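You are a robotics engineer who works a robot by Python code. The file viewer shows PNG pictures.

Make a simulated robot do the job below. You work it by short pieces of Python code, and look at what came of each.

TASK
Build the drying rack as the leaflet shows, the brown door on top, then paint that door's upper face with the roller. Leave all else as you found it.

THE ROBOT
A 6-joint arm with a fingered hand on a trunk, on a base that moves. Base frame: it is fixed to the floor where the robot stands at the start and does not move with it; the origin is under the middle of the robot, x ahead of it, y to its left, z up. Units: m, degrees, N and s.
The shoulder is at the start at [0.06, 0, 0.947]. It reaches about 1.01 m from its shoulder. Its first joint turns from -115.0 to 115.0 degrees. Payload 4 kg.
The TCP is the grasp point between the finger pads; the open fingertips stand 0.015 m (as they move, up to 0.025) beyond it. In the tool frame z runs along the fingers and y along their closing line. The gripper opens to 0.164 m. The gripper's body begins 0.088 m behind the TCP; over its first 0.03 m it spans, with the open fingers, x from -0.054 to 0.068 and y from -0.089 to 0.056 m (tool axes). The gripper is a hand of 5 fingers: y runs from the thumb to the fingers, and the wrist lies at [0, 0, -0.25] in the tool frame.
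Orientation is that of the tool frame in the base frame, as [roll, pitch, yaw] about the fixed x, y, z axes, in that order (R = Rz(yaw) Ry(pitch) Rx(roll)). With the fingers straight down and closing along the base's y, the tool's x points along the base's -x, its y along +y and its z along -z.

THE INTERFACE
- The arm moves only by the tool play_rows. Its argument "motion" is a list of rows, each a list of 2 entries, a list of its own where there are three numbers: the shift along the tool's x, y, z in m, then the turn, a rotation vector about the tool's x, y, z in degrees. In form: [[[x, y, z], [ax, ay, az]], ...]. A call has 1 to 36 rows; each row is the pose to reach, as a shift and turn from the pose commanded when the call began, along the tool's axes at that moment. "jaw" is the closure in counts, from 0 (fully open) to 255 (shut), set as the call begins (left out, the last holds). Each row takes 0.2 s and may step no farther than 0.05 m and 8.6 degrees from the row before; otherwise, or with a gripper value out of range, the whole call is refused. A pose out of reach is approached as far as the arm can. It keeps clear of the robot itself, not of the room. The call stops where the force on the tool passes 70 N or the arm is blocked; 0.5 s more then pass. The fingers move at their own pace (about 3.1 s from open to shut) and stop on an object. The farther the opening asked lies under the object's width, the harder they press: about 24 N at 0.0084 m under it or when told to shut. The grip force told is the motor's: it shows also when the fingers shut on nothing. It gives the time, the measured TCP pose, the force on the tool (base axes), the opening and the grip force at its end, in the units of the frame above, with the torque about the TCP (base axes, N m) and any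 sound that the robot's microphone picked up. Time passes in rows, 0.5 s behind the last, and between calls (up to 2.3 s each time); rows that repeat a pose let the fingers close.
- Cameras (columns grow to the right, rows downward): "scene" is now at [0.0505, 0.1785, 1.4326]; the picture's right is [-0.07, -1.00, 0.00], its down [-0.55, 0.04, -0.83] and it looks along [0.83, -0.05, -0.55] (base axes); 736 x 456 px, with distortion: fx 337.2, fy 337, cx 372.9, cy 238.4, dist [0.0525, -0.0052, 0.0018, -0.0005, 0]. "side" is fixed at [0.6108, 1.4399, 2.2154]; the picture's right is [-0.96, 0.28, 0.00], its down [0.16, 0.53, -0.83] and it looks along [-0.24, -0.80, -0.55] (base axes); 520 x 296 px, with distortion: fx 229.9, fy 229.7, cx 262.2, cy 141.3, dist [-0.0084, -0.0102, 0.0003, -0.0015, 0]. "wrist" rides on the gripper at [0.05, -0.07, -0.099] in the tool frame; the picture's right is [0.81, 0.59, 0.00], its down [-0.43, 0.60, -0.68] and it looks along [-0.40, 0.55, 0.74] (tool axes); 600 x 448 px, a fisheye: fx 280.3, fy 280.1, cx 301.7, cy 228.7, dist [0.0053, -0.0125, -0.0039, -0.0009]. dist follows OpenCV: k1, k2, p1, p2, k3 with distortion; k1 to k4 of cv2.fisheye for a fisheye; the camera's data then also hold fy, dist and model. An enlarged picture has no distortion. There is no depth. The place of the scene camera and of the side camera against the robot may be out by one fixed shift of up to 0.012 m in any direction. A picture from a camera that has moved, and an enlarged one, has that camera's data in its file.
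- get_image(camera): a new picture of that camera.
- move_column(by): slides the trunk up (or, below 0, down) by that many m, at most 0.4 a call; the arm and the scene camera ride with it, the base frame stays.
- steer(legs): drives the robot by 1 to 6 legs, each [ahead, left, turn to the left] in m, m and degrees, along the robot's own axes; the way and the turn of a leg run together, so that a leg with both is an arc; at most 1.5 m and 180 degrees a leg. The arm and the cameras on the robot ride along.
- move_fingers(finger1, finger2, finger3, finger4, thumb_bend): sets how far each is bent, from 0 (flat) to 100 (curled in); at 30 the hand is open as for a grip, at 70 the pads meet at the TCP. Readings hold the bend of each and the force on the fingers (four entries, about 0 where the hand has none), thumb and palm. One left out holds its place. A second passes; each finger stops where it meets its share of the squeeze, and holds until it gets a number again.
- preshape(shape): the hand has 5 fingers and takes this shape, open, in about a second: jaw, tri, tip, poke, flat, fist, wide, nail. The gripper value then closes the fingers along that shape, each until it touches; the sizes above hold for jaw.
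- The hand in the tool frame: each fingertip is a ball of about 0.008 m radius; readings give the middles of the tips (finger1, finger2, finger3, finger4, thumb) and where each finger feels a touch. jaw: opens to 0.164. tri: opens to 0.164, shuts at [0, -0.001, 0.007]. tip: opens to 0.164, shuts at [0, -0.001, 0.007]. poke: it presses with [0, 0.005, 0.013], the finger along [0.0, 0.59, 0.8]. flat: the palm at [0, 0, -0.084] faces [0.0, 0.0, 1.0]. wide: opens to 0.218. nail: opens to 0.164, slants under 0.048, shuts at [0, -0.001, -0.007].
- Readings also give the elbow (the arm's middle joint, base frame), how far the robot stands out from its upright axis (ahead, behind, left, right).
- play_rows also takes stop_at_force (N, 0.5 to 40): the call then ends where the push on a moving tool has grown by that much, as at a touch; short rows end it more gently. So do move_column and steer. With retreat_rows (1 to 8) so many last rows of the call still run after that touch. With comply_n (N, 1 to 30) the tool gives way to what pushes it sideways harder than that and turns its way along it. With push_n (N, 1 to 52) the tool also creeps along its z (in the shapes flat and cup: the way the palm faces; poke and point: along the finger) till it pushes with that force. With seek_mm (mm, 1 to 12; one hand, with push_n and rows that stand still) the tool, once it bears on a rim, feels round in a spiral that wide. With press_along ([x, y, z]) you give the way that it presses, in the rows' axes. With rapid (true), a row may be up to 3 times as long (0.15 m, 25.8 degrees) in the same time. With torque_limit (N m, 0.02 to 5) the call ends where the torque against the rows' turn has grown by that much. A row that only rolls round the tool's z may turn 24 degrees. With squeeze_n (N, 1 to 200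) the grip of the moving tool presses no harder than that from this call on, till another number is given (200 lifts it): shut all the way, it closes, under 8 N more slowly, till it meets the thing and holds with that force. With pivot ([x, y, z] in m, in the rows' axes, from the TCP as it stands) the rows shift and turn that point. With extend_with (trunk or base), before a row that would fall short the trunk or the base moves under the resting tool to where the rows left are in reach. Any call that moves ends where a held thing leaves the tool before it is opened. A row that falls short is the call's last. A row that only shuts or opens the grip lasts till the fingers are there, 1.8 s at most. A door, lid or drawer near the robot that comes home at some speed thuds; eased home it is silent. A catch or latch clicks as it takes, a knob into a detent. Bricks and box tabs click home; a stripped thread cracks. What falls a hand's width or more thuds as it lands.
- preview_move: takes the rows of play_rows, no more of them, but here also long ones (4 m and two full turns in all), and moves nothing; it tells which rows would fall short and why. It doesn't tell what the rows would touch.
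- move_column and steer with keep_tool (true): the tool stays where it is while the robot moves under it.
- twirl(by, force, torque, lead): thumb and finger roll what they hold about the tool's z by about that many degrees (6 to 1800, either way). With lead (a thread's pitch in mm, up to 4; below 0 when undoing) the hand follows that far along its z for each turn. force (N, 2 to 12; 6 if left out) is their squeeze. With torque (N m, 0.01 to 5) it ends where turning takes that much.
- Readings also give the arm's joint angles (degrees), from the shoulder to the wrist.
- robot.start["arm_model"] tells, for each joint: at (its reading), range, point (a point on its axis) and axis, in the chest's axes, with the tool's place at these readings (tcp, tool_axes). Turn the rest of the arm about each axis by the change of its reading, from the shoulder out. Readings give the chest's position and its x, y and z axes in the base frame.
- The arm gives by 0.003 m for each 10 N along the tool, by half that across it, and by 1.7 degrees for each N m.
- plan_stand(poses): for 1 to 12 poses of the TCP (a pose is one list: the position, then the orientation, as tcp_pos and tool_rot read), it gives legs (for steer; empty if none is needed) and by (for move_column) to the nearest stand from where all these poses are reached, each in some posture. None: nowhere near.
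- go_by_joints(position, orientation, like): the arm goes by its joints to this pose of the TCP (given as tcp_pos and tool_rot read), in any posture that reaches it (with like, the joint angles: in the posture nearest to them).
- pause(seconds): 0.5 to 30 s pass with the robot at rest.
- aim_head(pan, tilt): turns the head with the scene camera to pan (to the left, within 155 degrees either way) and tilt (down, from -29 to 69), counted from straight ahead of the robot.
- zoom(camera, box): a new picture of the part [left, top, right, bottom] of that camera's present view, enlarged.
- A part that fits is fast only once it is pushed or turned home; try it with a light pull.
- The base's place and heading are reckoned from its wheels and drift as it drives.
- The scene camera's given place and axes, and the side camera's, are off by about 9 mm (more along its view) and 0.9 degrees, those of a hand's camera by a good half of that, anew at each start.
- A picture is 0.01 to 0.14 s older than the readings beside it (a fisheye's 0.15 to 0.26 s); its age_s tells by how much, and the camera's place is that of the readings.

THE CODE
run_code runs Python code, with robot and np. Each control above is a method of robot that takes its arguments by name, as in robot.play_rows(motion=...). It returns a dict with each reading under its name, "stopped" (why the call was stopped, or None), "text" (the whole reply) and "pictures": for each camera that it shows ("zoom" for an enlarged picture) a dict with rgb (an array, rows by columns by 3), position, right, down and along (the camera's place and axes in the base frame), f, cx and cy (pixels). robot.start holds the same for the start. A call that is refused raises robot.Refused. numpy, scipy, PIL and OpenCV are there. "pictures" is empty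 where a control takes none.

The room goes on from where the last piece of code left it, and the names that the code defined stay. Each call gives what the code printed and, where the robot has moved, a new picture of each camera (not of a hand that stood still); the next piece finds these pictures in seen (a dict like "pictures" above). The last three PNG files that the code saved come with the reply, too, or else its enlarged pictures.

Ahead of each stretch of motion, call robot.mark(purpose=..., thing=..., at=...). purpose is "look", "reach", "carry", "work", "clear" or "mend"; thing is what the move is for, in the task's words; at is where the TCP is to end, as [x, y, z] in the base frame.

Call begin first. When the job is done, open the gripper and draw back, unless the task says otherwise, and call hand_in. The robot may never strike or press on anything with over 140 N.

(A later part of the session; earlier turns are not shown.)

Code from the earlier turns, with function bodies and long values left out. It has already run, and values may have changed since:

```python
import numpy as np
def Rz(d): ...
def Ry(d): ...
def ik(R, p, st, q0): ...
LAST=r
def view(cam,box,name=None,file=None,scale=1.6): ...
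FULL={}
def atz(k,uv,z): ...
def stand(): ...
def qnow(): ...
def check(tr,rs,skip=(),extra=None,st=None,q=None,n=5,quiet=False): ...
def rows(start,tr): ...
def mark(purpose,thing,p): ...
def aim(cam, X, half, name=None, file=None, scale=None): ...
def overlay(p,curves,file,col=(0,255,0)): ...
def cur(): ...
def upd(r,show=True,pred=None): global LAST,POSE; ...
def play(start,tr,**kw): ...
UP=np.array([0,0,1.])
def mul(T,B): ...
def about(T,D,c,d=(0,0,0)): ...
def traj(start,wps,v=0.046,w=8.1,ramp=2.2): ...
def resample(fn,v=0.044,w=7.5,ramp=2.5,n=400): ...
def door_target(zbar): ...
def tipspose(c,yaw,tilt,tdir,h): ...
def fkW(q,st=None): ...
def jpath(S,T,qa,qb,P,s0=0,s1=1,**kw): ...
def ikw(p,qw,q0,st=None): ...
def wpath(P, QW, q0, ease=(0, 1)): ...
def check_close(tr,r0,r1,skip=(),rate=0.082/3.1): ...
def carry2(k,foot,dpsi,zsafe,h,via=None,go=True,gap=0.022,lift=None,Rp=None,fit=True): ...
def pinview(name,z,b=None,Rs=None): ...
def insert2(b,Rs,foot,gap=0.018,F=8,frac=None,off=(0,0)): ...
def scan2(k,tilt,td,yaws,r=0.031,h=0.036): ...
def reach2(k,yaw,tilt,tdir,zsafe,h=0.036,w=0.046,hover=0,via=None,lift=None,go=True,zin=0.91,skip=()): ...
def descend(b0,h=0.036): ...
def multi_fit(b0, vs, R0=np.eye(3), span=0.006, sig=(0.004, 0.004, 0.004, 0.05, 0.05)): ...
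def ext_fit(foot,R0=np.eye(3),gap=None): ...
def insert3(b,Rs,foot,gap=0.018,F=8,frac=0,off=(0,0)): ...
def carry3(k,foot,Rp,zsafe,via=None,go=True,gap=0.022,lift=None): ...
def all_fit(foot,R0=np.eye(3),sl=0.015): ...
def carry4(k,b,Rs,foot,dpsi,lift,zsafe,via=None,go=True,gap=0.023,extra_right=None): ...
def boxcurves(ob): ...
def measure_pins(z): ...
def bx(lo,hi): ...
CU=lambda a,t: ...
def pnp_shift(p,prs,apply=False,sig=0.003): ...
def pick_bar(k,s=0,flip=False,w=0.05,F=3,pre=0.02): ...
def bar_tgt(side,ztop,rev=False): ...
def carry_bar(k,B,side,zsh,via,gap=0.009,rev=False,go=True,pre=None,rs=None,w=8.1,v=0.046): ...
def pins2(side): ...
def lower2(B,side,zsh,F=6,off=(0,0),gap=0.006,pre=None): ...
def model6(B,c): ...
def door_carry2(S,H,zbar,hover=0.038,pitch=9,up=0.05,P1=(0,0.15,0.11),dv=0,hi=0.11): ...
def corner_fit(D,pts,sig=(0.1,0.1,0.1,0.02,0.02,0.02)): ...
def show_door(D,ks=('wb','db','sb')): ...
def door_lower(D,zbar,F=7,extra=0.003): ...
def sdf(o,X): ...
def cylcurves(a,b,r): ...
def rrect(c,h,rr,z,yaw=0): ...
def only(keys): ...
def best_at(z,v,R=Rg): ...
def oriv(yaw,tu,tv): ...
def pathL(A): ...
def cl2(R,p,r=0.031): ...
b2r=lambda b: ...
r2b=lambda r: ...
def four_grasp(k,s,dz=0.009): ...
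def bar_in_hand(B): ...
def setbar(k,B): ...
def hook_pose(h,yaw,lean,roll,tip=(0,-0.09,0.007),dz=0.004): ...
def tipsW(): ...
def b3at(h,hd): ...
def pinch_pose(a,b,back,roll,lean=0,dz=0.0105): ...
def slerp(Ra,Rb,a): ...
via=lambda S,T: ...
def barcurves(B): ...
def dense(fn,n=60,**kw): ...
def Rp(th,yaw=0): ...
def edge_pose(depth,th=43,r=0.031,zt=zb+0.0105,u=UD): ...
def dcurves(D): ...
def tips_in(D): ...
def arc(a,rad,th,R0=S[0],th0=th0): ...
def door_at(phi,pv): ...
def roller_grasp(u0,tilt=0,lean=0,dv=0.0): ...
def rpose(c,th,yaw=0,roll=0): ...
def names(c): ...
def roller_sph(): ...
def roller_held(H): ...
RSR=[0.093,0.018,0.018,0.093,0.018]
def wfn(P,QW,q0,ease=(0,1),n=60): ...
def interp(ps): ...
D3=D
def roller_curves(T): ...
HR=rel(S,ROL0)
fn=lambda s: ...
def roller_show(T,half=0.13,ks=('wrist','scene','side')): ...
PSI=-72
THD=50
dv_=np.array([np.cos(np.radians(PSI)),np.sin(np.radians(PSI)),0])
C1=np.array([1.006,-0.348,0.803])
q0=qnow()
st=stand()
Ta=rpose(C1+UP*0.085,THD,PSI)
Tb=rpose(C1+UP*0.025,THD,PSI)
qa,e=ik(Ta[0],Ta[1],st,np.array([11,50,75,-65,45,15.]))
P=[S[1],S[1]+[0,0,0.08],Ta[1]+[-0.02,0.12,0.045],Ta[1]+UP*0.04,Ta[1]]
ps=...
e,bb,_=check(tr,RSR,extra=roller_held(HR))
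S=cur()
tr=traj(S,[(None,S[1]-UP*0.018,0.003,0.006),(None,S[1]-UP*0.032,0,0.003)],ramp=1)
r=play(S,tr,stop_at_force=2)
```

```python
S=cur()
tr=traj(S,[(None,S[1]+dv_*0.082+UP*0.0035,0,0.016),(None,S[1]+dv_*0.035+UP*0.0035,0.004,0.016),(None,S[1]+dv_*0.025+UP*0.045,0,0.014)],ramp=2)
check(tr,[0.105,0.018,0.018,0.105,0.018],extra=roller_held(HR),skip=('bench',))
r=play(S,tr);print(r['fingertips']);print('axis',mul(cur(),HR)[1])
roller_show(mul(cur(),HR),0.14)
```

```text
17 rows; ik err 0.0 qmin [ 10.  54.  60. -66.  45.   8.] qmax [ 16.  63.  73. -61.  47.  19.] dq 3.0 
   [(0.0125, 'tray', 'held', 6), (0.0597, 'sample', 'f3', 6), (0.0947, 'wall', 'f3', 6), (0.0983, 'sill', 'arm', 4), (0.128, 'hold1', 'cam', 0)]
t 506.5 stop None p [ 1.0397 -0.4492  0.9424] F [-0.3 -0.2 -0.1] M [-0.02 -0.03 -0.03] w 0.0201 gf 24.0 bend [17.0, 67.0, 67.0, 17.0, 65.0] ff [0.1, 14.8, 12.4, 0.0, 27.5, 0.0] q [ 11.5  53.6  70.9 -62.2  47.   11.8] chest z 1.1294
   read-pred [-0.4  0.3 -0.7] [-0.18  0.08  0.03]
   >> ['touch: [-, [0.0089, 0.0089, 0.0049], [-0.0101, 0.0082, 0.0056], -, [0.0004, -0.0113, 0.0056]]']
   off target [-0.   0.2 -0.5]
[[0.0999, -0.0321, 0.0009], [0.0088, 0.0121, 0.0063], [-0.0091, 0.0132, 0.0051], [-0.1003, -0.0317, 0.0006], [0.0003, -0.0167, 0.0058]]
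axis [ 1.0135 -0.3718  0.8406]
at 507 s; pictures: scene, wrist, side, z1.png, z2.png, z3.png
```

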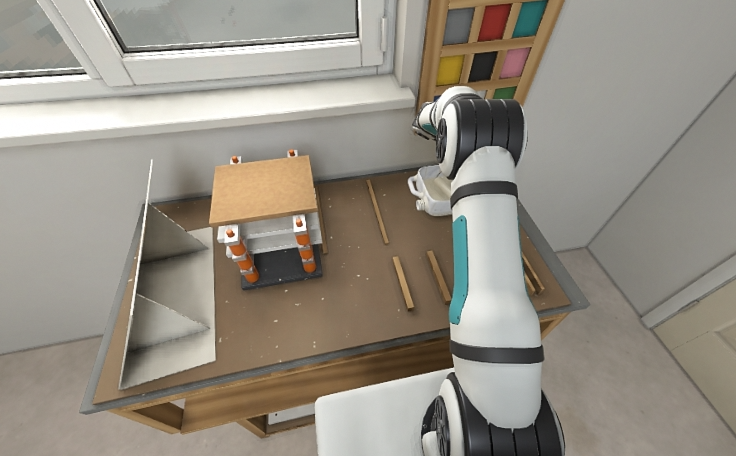

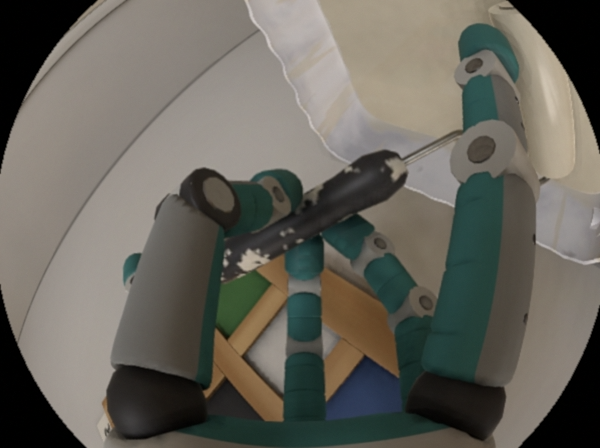

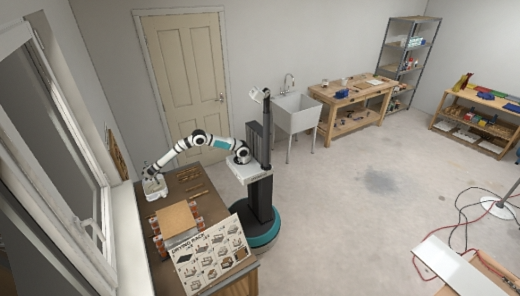

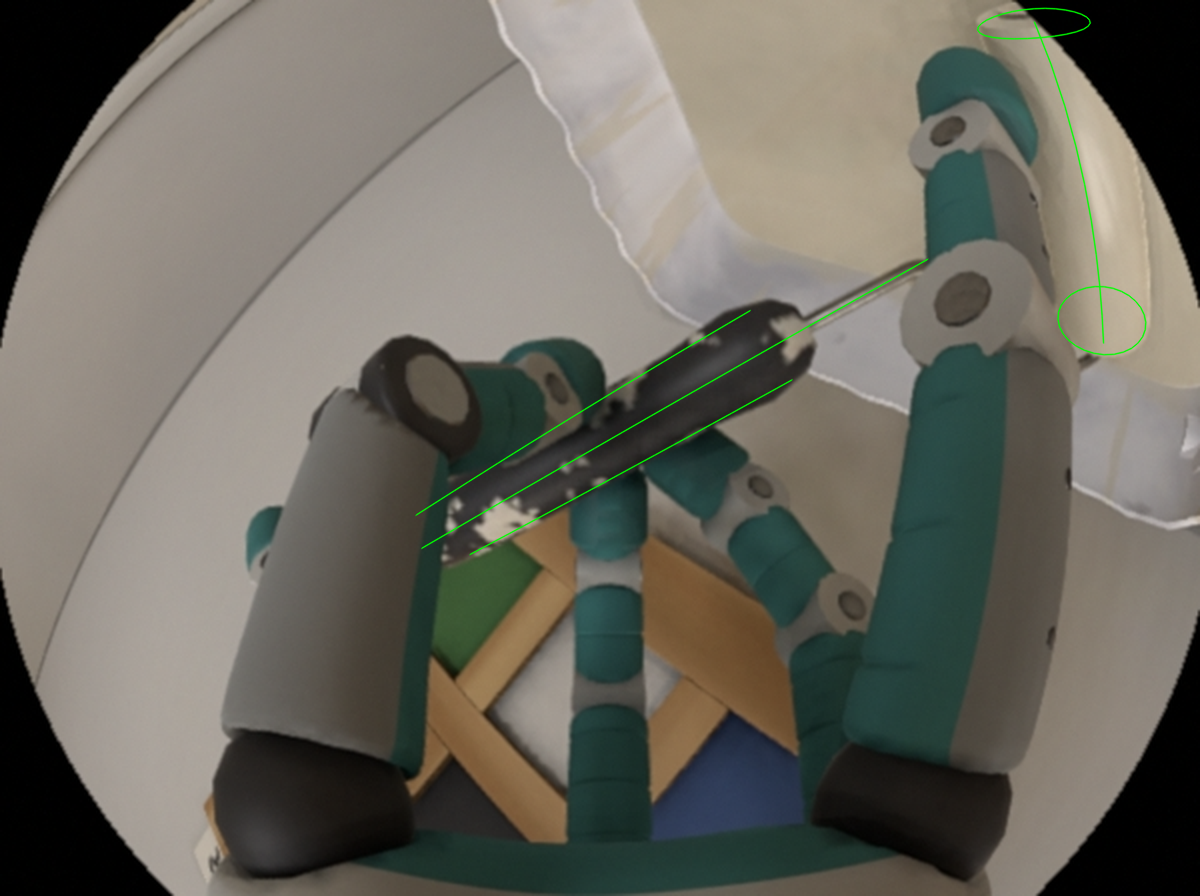

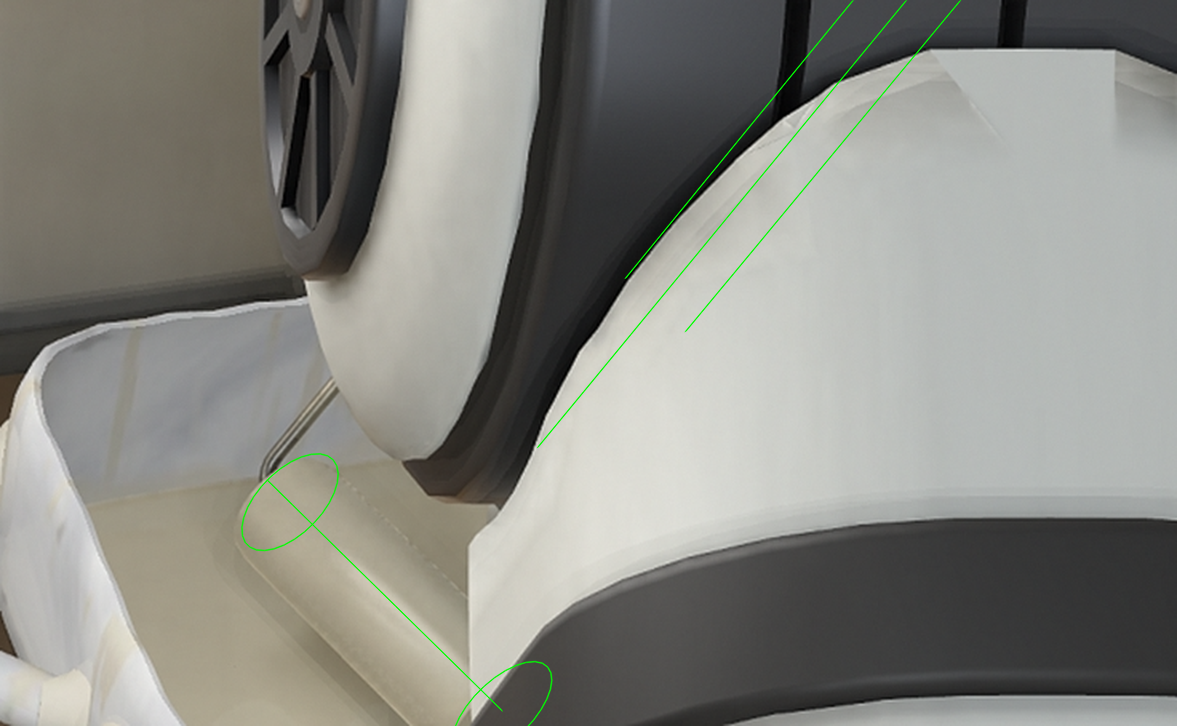

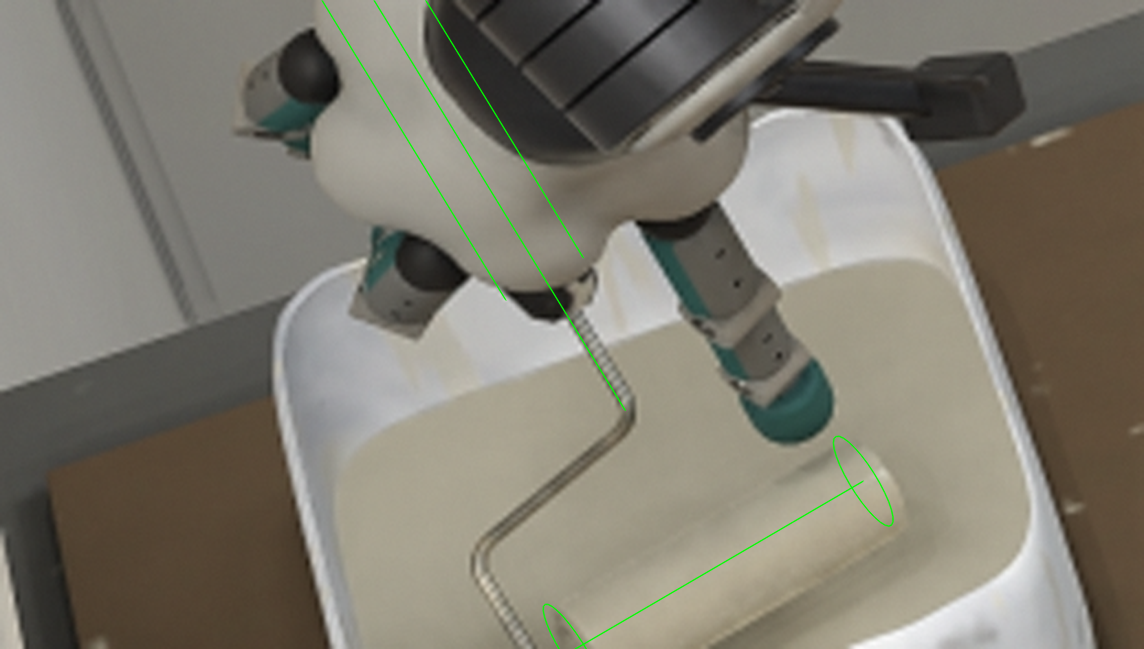

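```python
r=robot.pause(seconds=2);upd(r);FFREE=np.array(r['force']);print(r['text'][-300:])
THP=58;ZT=0.9992+0.0138;LANES=[0.2365,0.1802,0.1240,0.0677];YD=0.38
def spose(u,v,d,roll=0):
    v=v+(u-0.9497)*np.tan(np.radians(YD))
    return rpose([u+max(d,0)*1.44,v,ZT-d],THP,YD,roll)
S=cur();q0=qnow();st=stand()
Tb=spose(0.862,LANES[0],-0.012);qb,e=ik(Tb[0],Tb[1],st,np.array([-44,23,98,-70,37,5.]));print(qb.round(),e)
def carry_roller(S,Tb,q0,qb,rev=False):
    p0=S[1]+UP*0.045
    P=[p0,p0+UP*0.08,np.array([0.98,-0.33,1.15]),np.array([0.93,-0.05,1.19]),Tb[1]+[0,-0.04,0.05],Tb[1]]
    ps=[(S[0],S[1]+UP*0.045*a_) for a_ in np.linspace(0,1,6)[:-1]]+wfn(P,[q0[3:],(q0[3:]+qb[3:])/2+[5,0,0],qb[3:]],q0,(0.02,0.95))
    ps[-1]=Tb
    return ps
ps=carry_roller(S,Tb,q0,qb);tr=resample(interp(ps),v=0.046,w=7)
check(tr,[0.105,0.018,0.018,0.105,0.018],extra=roller_held(HR))
print(np.round([mul(T,HR)[1] for T in tr],3).tolist())
```

```text
t 508.5 stop None p [ 1.0398 -0.449   0.9416] F [ 0.5  0.3 -0.2] M [-0.04 -0.01  0.02] w 0.0201 gf 23.9 bend [17.0, 67.0, 67.0, 17.0, 65.0] ff [0.1, 14.9, 12.5, 0.1, 27.5, 0.0] q [ 11.5  53.6  70.9 -62.2  47.   11.8] chest z 1.1294
   >> ['mean force: [0.08, 0.19, -0.85]', 'touch: [-, [0.0089, 0.0079, 0.0052], [-0.0098, 0.0084, 0.0048], -, [-0.0003, -0.0125, 0.0052]]']
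 1.307]
trunk travel left (down, up): [-0.658, 0.332]
robot x, y, heading: [0.2939, -0.0774, 14.4]
stands out: [0.82, 0.345, 0.321, 0.393]
chest position: [0.2967, -0.074, 1.1294]
chest axes: [[0.9685, 0.2491, -0.0023], [-0.2491, 0.9685, -0.0002], [0.0022, 0.0008, 1.0]]
head pan, tilt: [-12.0, 52.0]
[-44.  22.  97. -71.  37.   5.] 3.628540251307016e-13
21 rows; ik err 0.0 qmin [-44.   9.  71. -71.  37.   5.] qmax [ 11.  53. 109. -60.  49.  12.] dq 6.0 
   [(0.0122, 'door3', 'held', 20), (0.0255, 'tray', 'held', 0), (0.0275, 'bl3', 'held', 20), (0.0321, 'nl3', 'held', 20), (0.0479, 'bench', 'held', 0)]
[[1.014, -0.372, 0.849], [1.014, -0.372, 0.875], [1.017, -0.369, 0.907], [1.007, -0.345, 0.942], [0.992, -0.313, 0.969], [0.976, -0.277, 0.989], [0.961, -0.24, 1.006], [0.946, -0.202, 1.019], [0.932, -0.165, 1.03], [0.92, -0.127, 1.039], [0.908, -0.089, 1.047], [0.898, -0.051, 1.052], [0.889, -0.014, 1.056], [0.882, 0.023, 1.059], [0.875, 0.061, 1.06], [0.871, 0.099, 1.059], [0.867, 0.137, 1.057], [0.865, 0.175, 1.051], [0.863, 0.211, 1.041], [0.862, 0.231, 1.03], [0.862, 0.236, 1.025]]
at 509 s; pictures: scene, wrist, side
```

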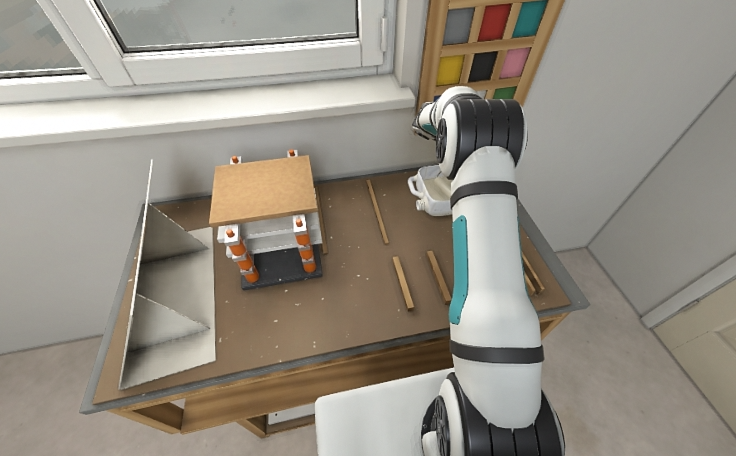

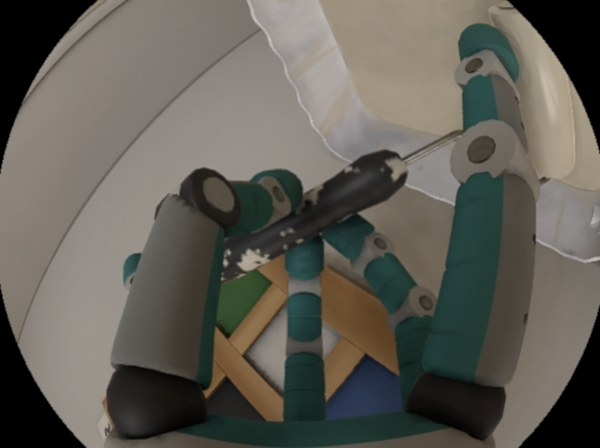

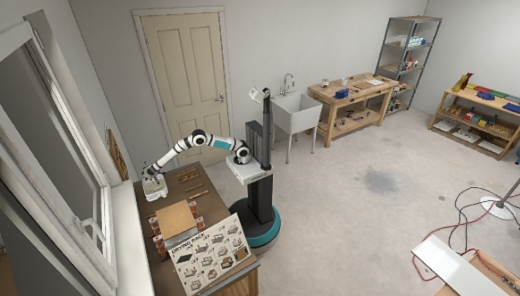

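```python
mark('carry','roller',Tb[1])
r=play(S,tr);print(r['fingertips'])
Rl=mul(cur(),HR);print(Rl[1])
def rshow(T,half=0.10,extra=[]):
    c=T[1]+T[0][:,0]*0.02
    p=view('wrist',None,'wb',None,2);overlay(p,roller_curves(T)+extra,'z1.png')
    p=aim('scene',c,half,'sb');overlay(p,roller_curves(T)+extra,'z2.png')
    p=aim('side',c,half,'db');overlay(p,roller_curves(T)+extra,'z3.png')
rshow(Rl)
```

```text
t 513.7 stop None p [0.9303 0.2372 1.1375] F [-1.4  0.6 -1.2] M [ 0.02 -0.01  0.03] w 0.0203 gf 24.0 bend [17.0, 67.0, 67.0, 17.0, 65.0] ff [0.0, 14.6, 12.5, 0.1, 27.3, 0.0] q [-43.6  22.3  96.8 -70.9  36.8   4.7] chest z 1.1314
   read-pred [3.6 0.9 0.8] [ 0.19  0.01 -0.06]
   >> ['touch: [-, [0.0098, 0.0077, 0.0047], [-0.0097, 0.0082, 0.0051], -, [-0.0004, -0.0128, 0.0045]]']
   off target [1.5 0.4 0.3]
[[0.0999, -0.0321, 0.0009], [0.0099, 0.0125, 0.0058], [-0.0091, 0.0132, 0.0051], [-0.1003, -0.0317, 0.0006], [0.0003, -0.0167, 0.0058]]
[0.8635 0.2365 1.0253]
at 514 s; pictures: scene, wrist, side, z1.png, z2.png, z3.png
```

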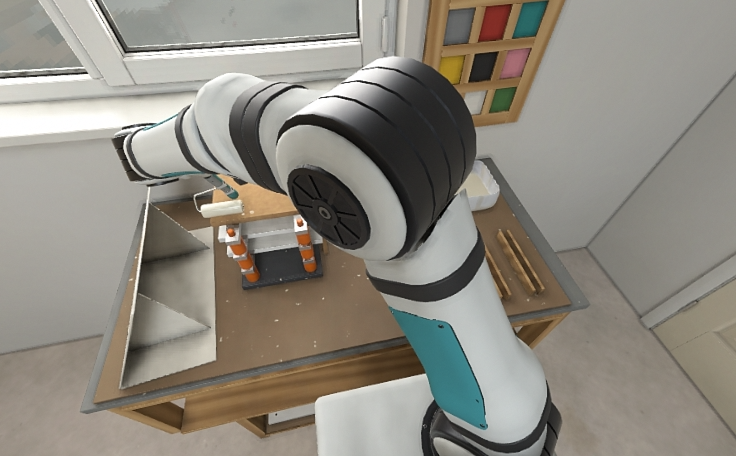

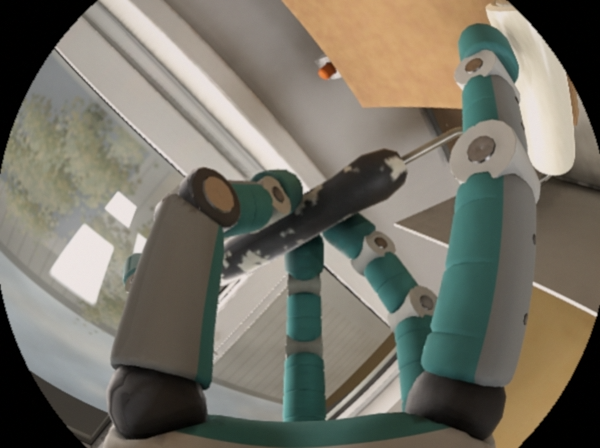

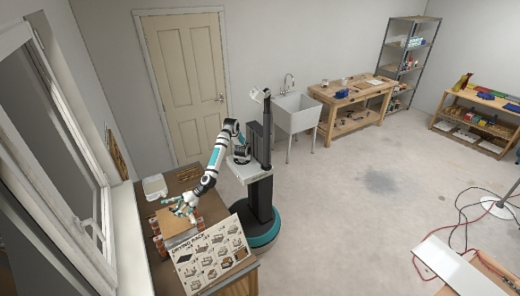

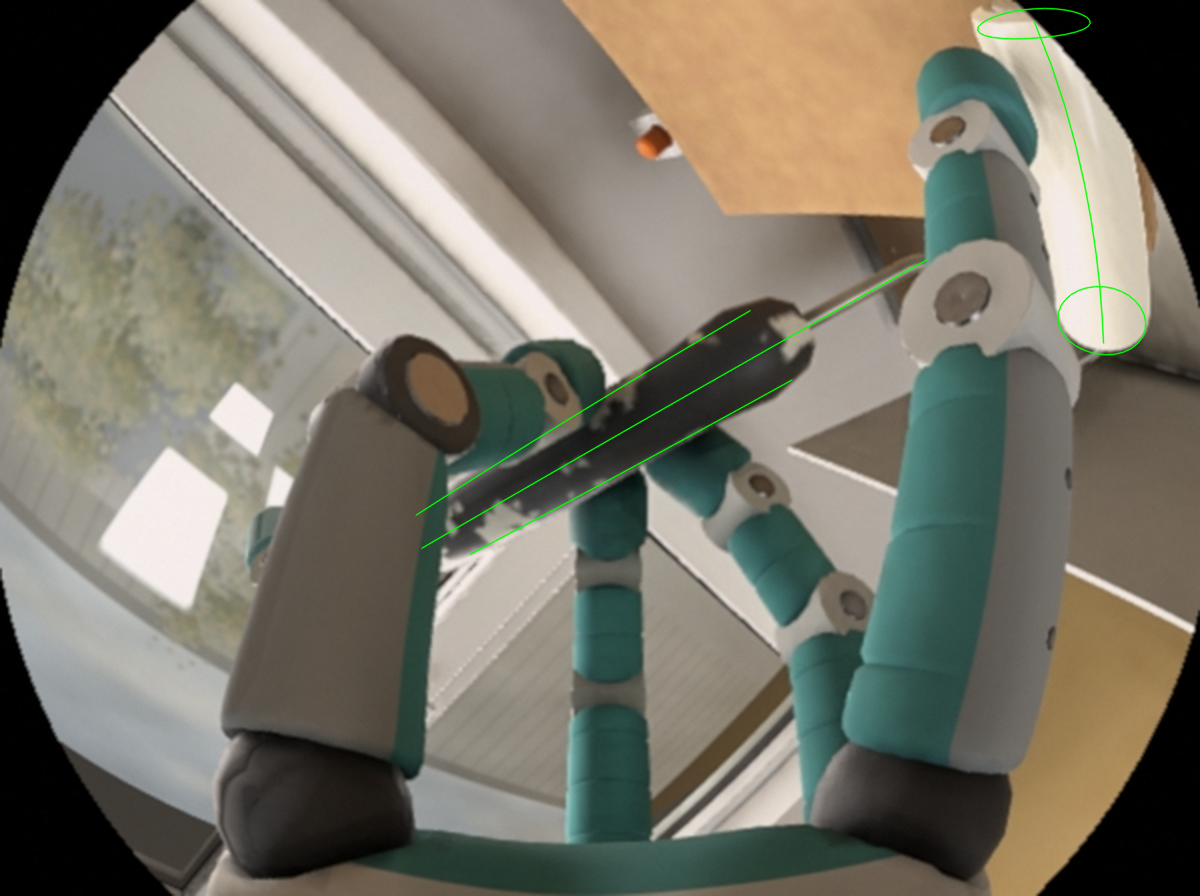

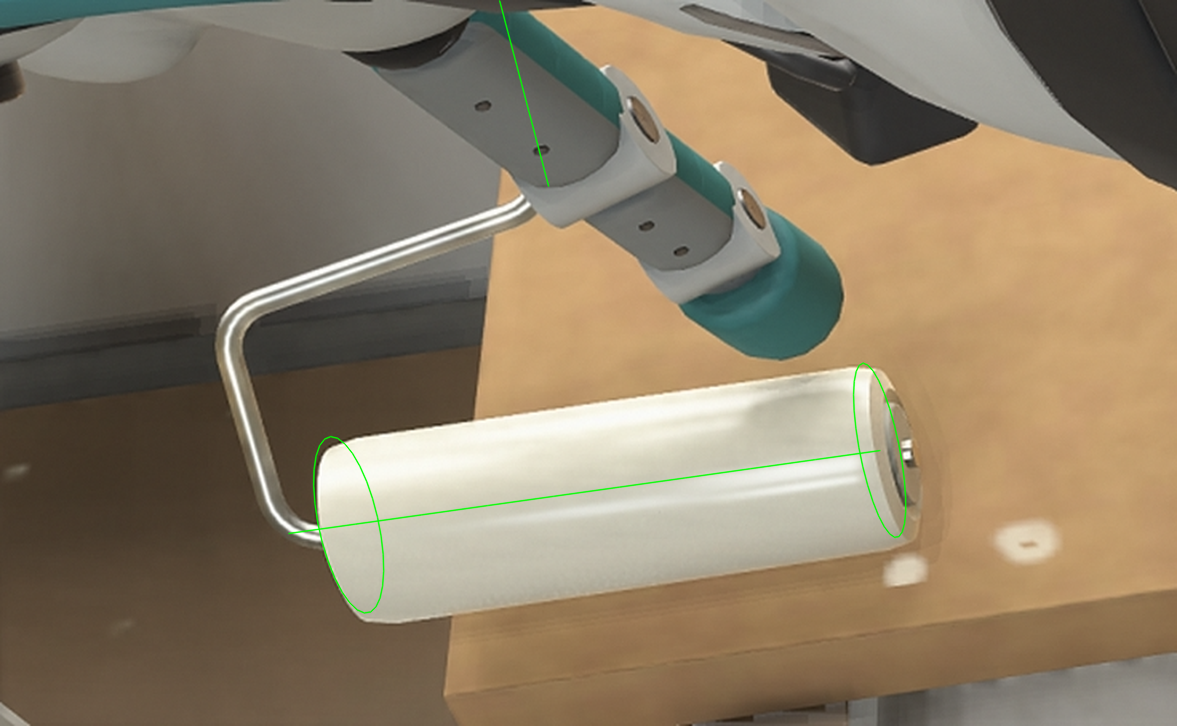

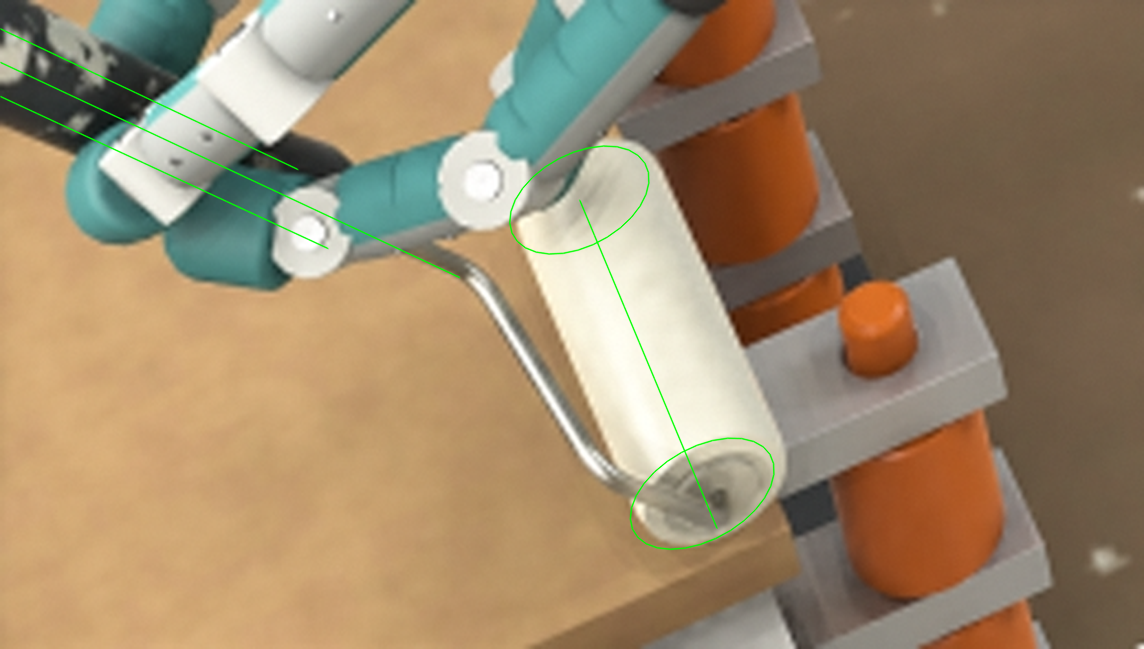

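```python
p=aim('side',np.array([0.95,-0.15,0.79]),0.22,'dd','z1.png')
p=aim('scene',np.array([0.93,-0.15,0.79]),0.22,'sd','z2.png')
ks=[k for k in FULL if k[0]=='side'];print(ks[-8:])
```

```text
[('side', 181), ('side', 182), ('side', 184), ('side', 187), ('side', 188), ('side', 189), ('side', 190), ('side', 192)]
at 514 s; pictures: z1.png, z2.png
```

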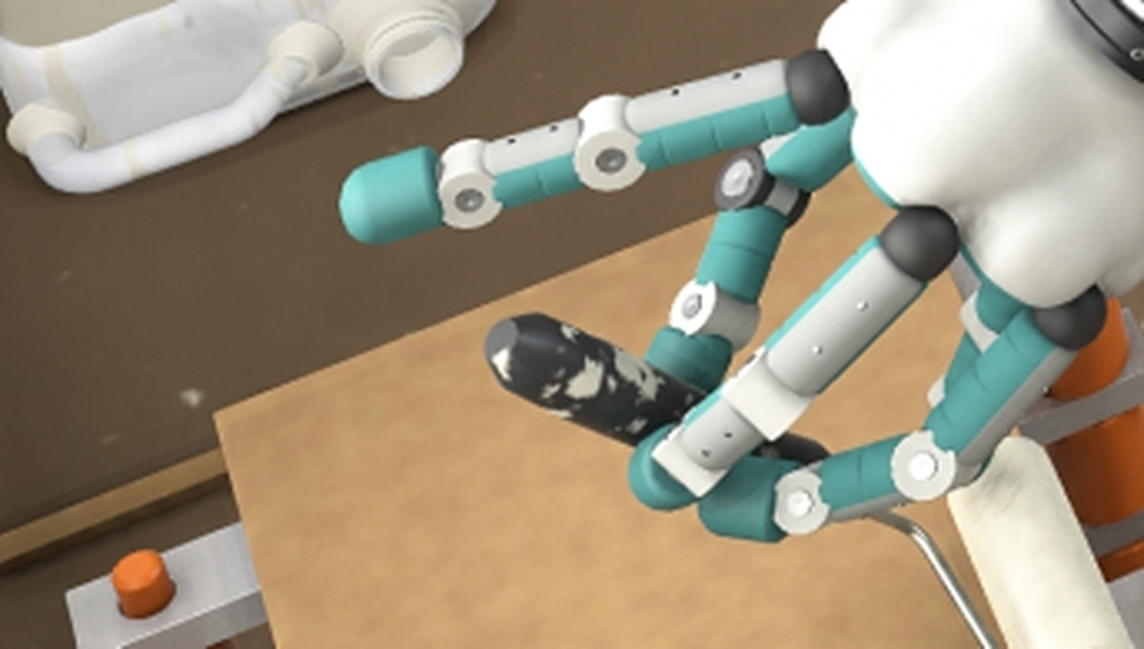

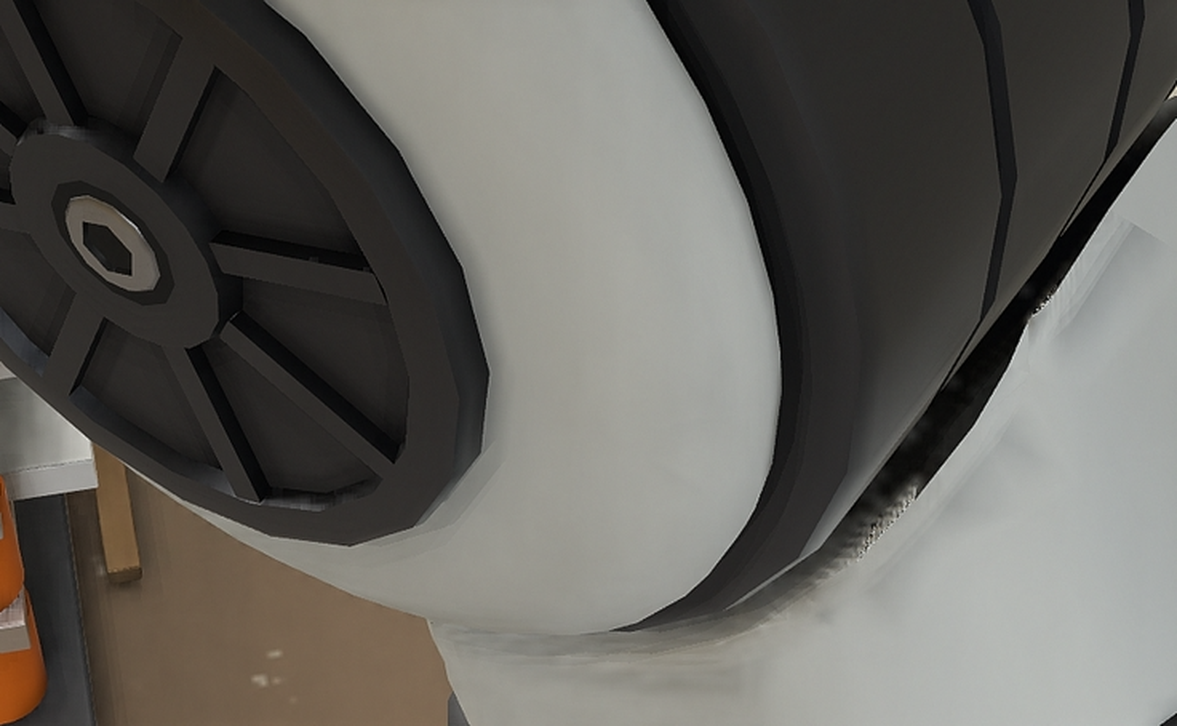

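```python
S=cur()
A=spose(0.855,LANES[0]+0.001,0);Bp=spose(0.853,LANES[0]+0.001,0.0065)
tr=traj(S,[(A[0],A[1],0.002,0.007),(Bp[0],Bp[1],0,0.005)],ramp=1)+[Bp]*2
mark('work','brown door',Bp[1])
r=play(S,tr);print(r['fingertips'])
def rfit(T0,ang): return about(T0,Rz(YD)@Ry(ang)@Rz(-YD),cur()[1]+cur()[0]@[0,-0.0013,0.005])
Rl=mul(cur(),HR);print(Rl[1]);Rl=rfit(Rl,5);print(Rl[1])
rshow(Rl,extra=dcurves(D3))
```

```text
t 515.8 stop None p [0.9288 0.2373 1.1198] F [0.2 1.1 1. ] M [0.03 0.09 0.01] w 0.0204 gf 24.3 bend [17.0, 67.0, 66.0, 17.0, 65.0] ff [0.0, 14.9, 12.1, 0.0, 27.2, 0.0] q [-43.8  23.2  98.3 -74.3  36.4   8.8] chest z 1.1314
   read-pred [-0.7 -1.2  3.5] [ 0.03  0.01 -0.11]
   >> ['mean force: [0.19, -0.31, 1.02]', 'touch: [-, [0.0083, 0.0085, 0.0049], [-0.0098, 0.0083, 0.0046], -, [0.0005, -0.0118, 0.0053]]']
   off target [-0.4 -0.4  1.1]
[[0.0999, -0.0321, 0.0009], [0.0105, 0.0119, 0.0058], [-0.0093, 0.0136, 0.0062], [-0.1003, -0.0317, 0.0006], [0.0003, -0.0167, 0.0058]]
[0.862  0.2365 1.0076]
[0.8528 0.2364 1.0142]
at 516 s; pictures: scene, wrist, side, z1.png, z2.png, z3.png
```

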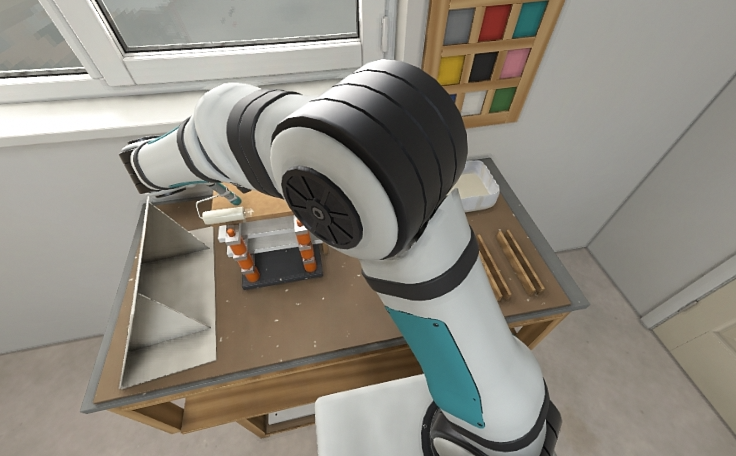

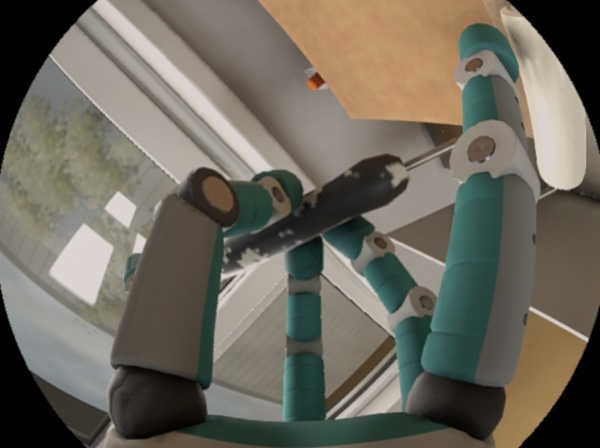

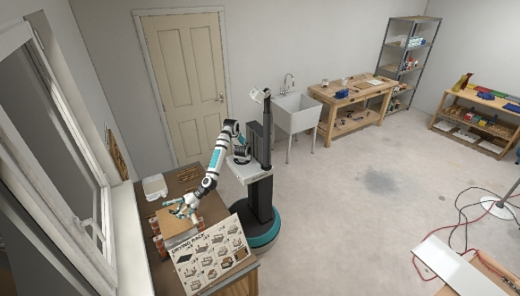

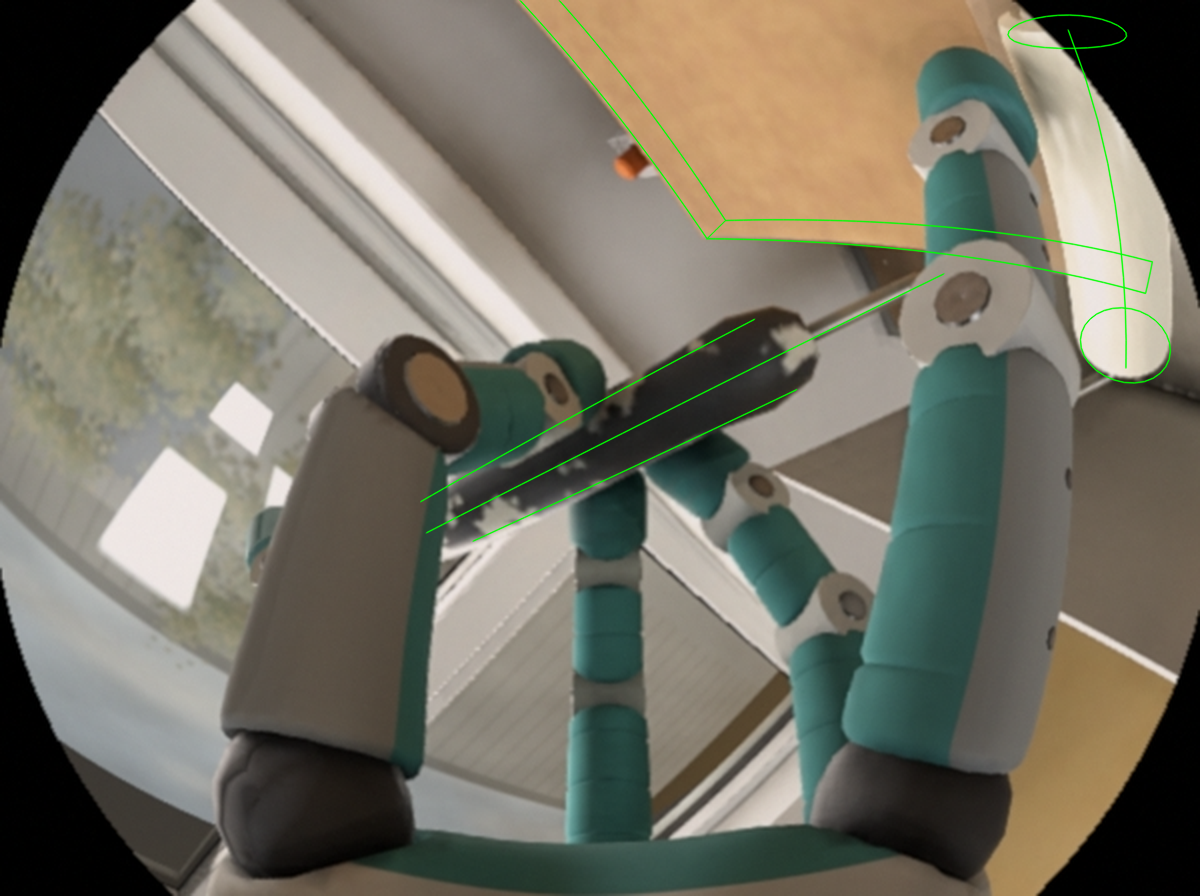

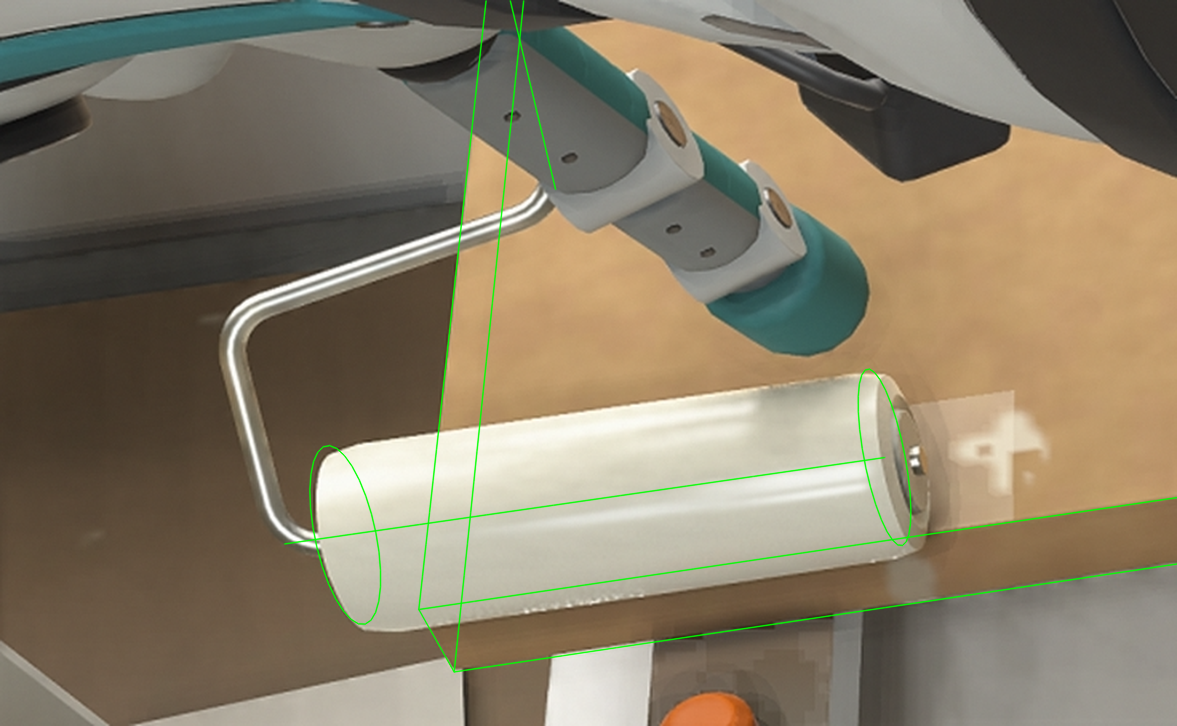

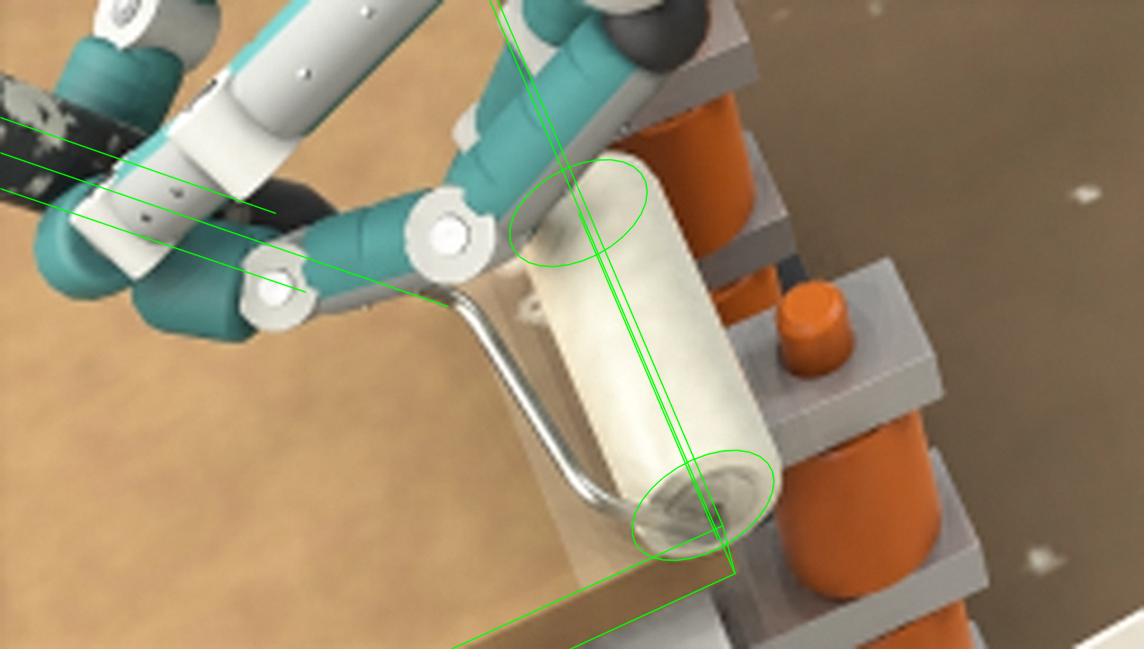

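```python
print(atz('sb',(1000,450),0.9992),atz('db',(530,305),0.9992),atz('sb',(1013,391),0.9992),atz('sb',(1013,520),0.9992),atz('db',(585,585),0.9992),atz('db',(488,275),0.9992))
S=cur()
E=spose(1.046,LANES[0]+0.001,0.0075)
tr=traj(S,[(E[0],E[1],0,0.02)],ramp=2)+[E]*2
check(tr,[0.105,0.018,0.018,0.105,0.018],extra=roller_held(HR),skip=('door3',))
mark('work','brown door',E[1])
r=play(S,tr);print(r['fingertips'])
Rl=rfit(mul(cur(),HR),5.5);print(Rl[1])
p=aim('scene',D3[1],0.2,'sb','z2.png');p=aim('side',D3[1],0.2,'db');overlay(p,roller_curves(Rl),'z3.png')
```

```text
[0.8659 0.1831 0.9992] [0.8667 0.2008 0.9992] [0.8787 0.1813 0.9992] [0.8503 0.1809 0.9992] [0.8764 0.2706 0.9992] [0.8719 0.1893 0.9992]
14 rows; ik err 0.0 qmin [-43.  24.  55. -74.  33. -24.] qmax [-33.  50.  97. -52.  36.   8.] dq 6.0 
   [(0.0026, 'fl3', 'held', 11), (0.008, 'bl3', 'held', 11), (0.0111, 'wall', 't4', 11), (0.0144, 'sill', 'held', 11), (0.0289, 'nl3', 'held', 0)]
t 519.3 stop None p [1.1233 0.238  1.1182] F [-0.4 -0.3  0.5] M [-0.01  0.13  0.  ] w 0.0203 gf 23.9 bend [17.0, 67.0, 66.0, 17.0, 65.0] ff [0.1, 14.2, 12.9, 0.1, 27.2, 0.1] q [-32.7  49.2  56.3 -51.8  34.4 -24. ] chest z 1.13
   read-pred [-0.6 -2.7  1.2] [ 0.03  0.01 -0.01]
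   >> ['mean force: [0.3, 0.42, 1.37]', 'touch: [-, [0.0086, 0.0084, 0.0046], [-0.0103, 0.008, 0.0054], -, [0.0002, -0.0116, 0.0051]]']
   off target [-0.3 -1.   0.5]
[[0.0999, -0.0321, 0.0009], [0.0105, 0.0119, 0.0058], [-0.0093, 0.0136, 0.0062], [-0.1003, -0.0317, 0.0006], [0.0003, -0.0167, 0.0058]]
[1.0464 0.2371 1.0133]
at 519 s; pictures: scene, wrist, side, z2.png, z3.png
```

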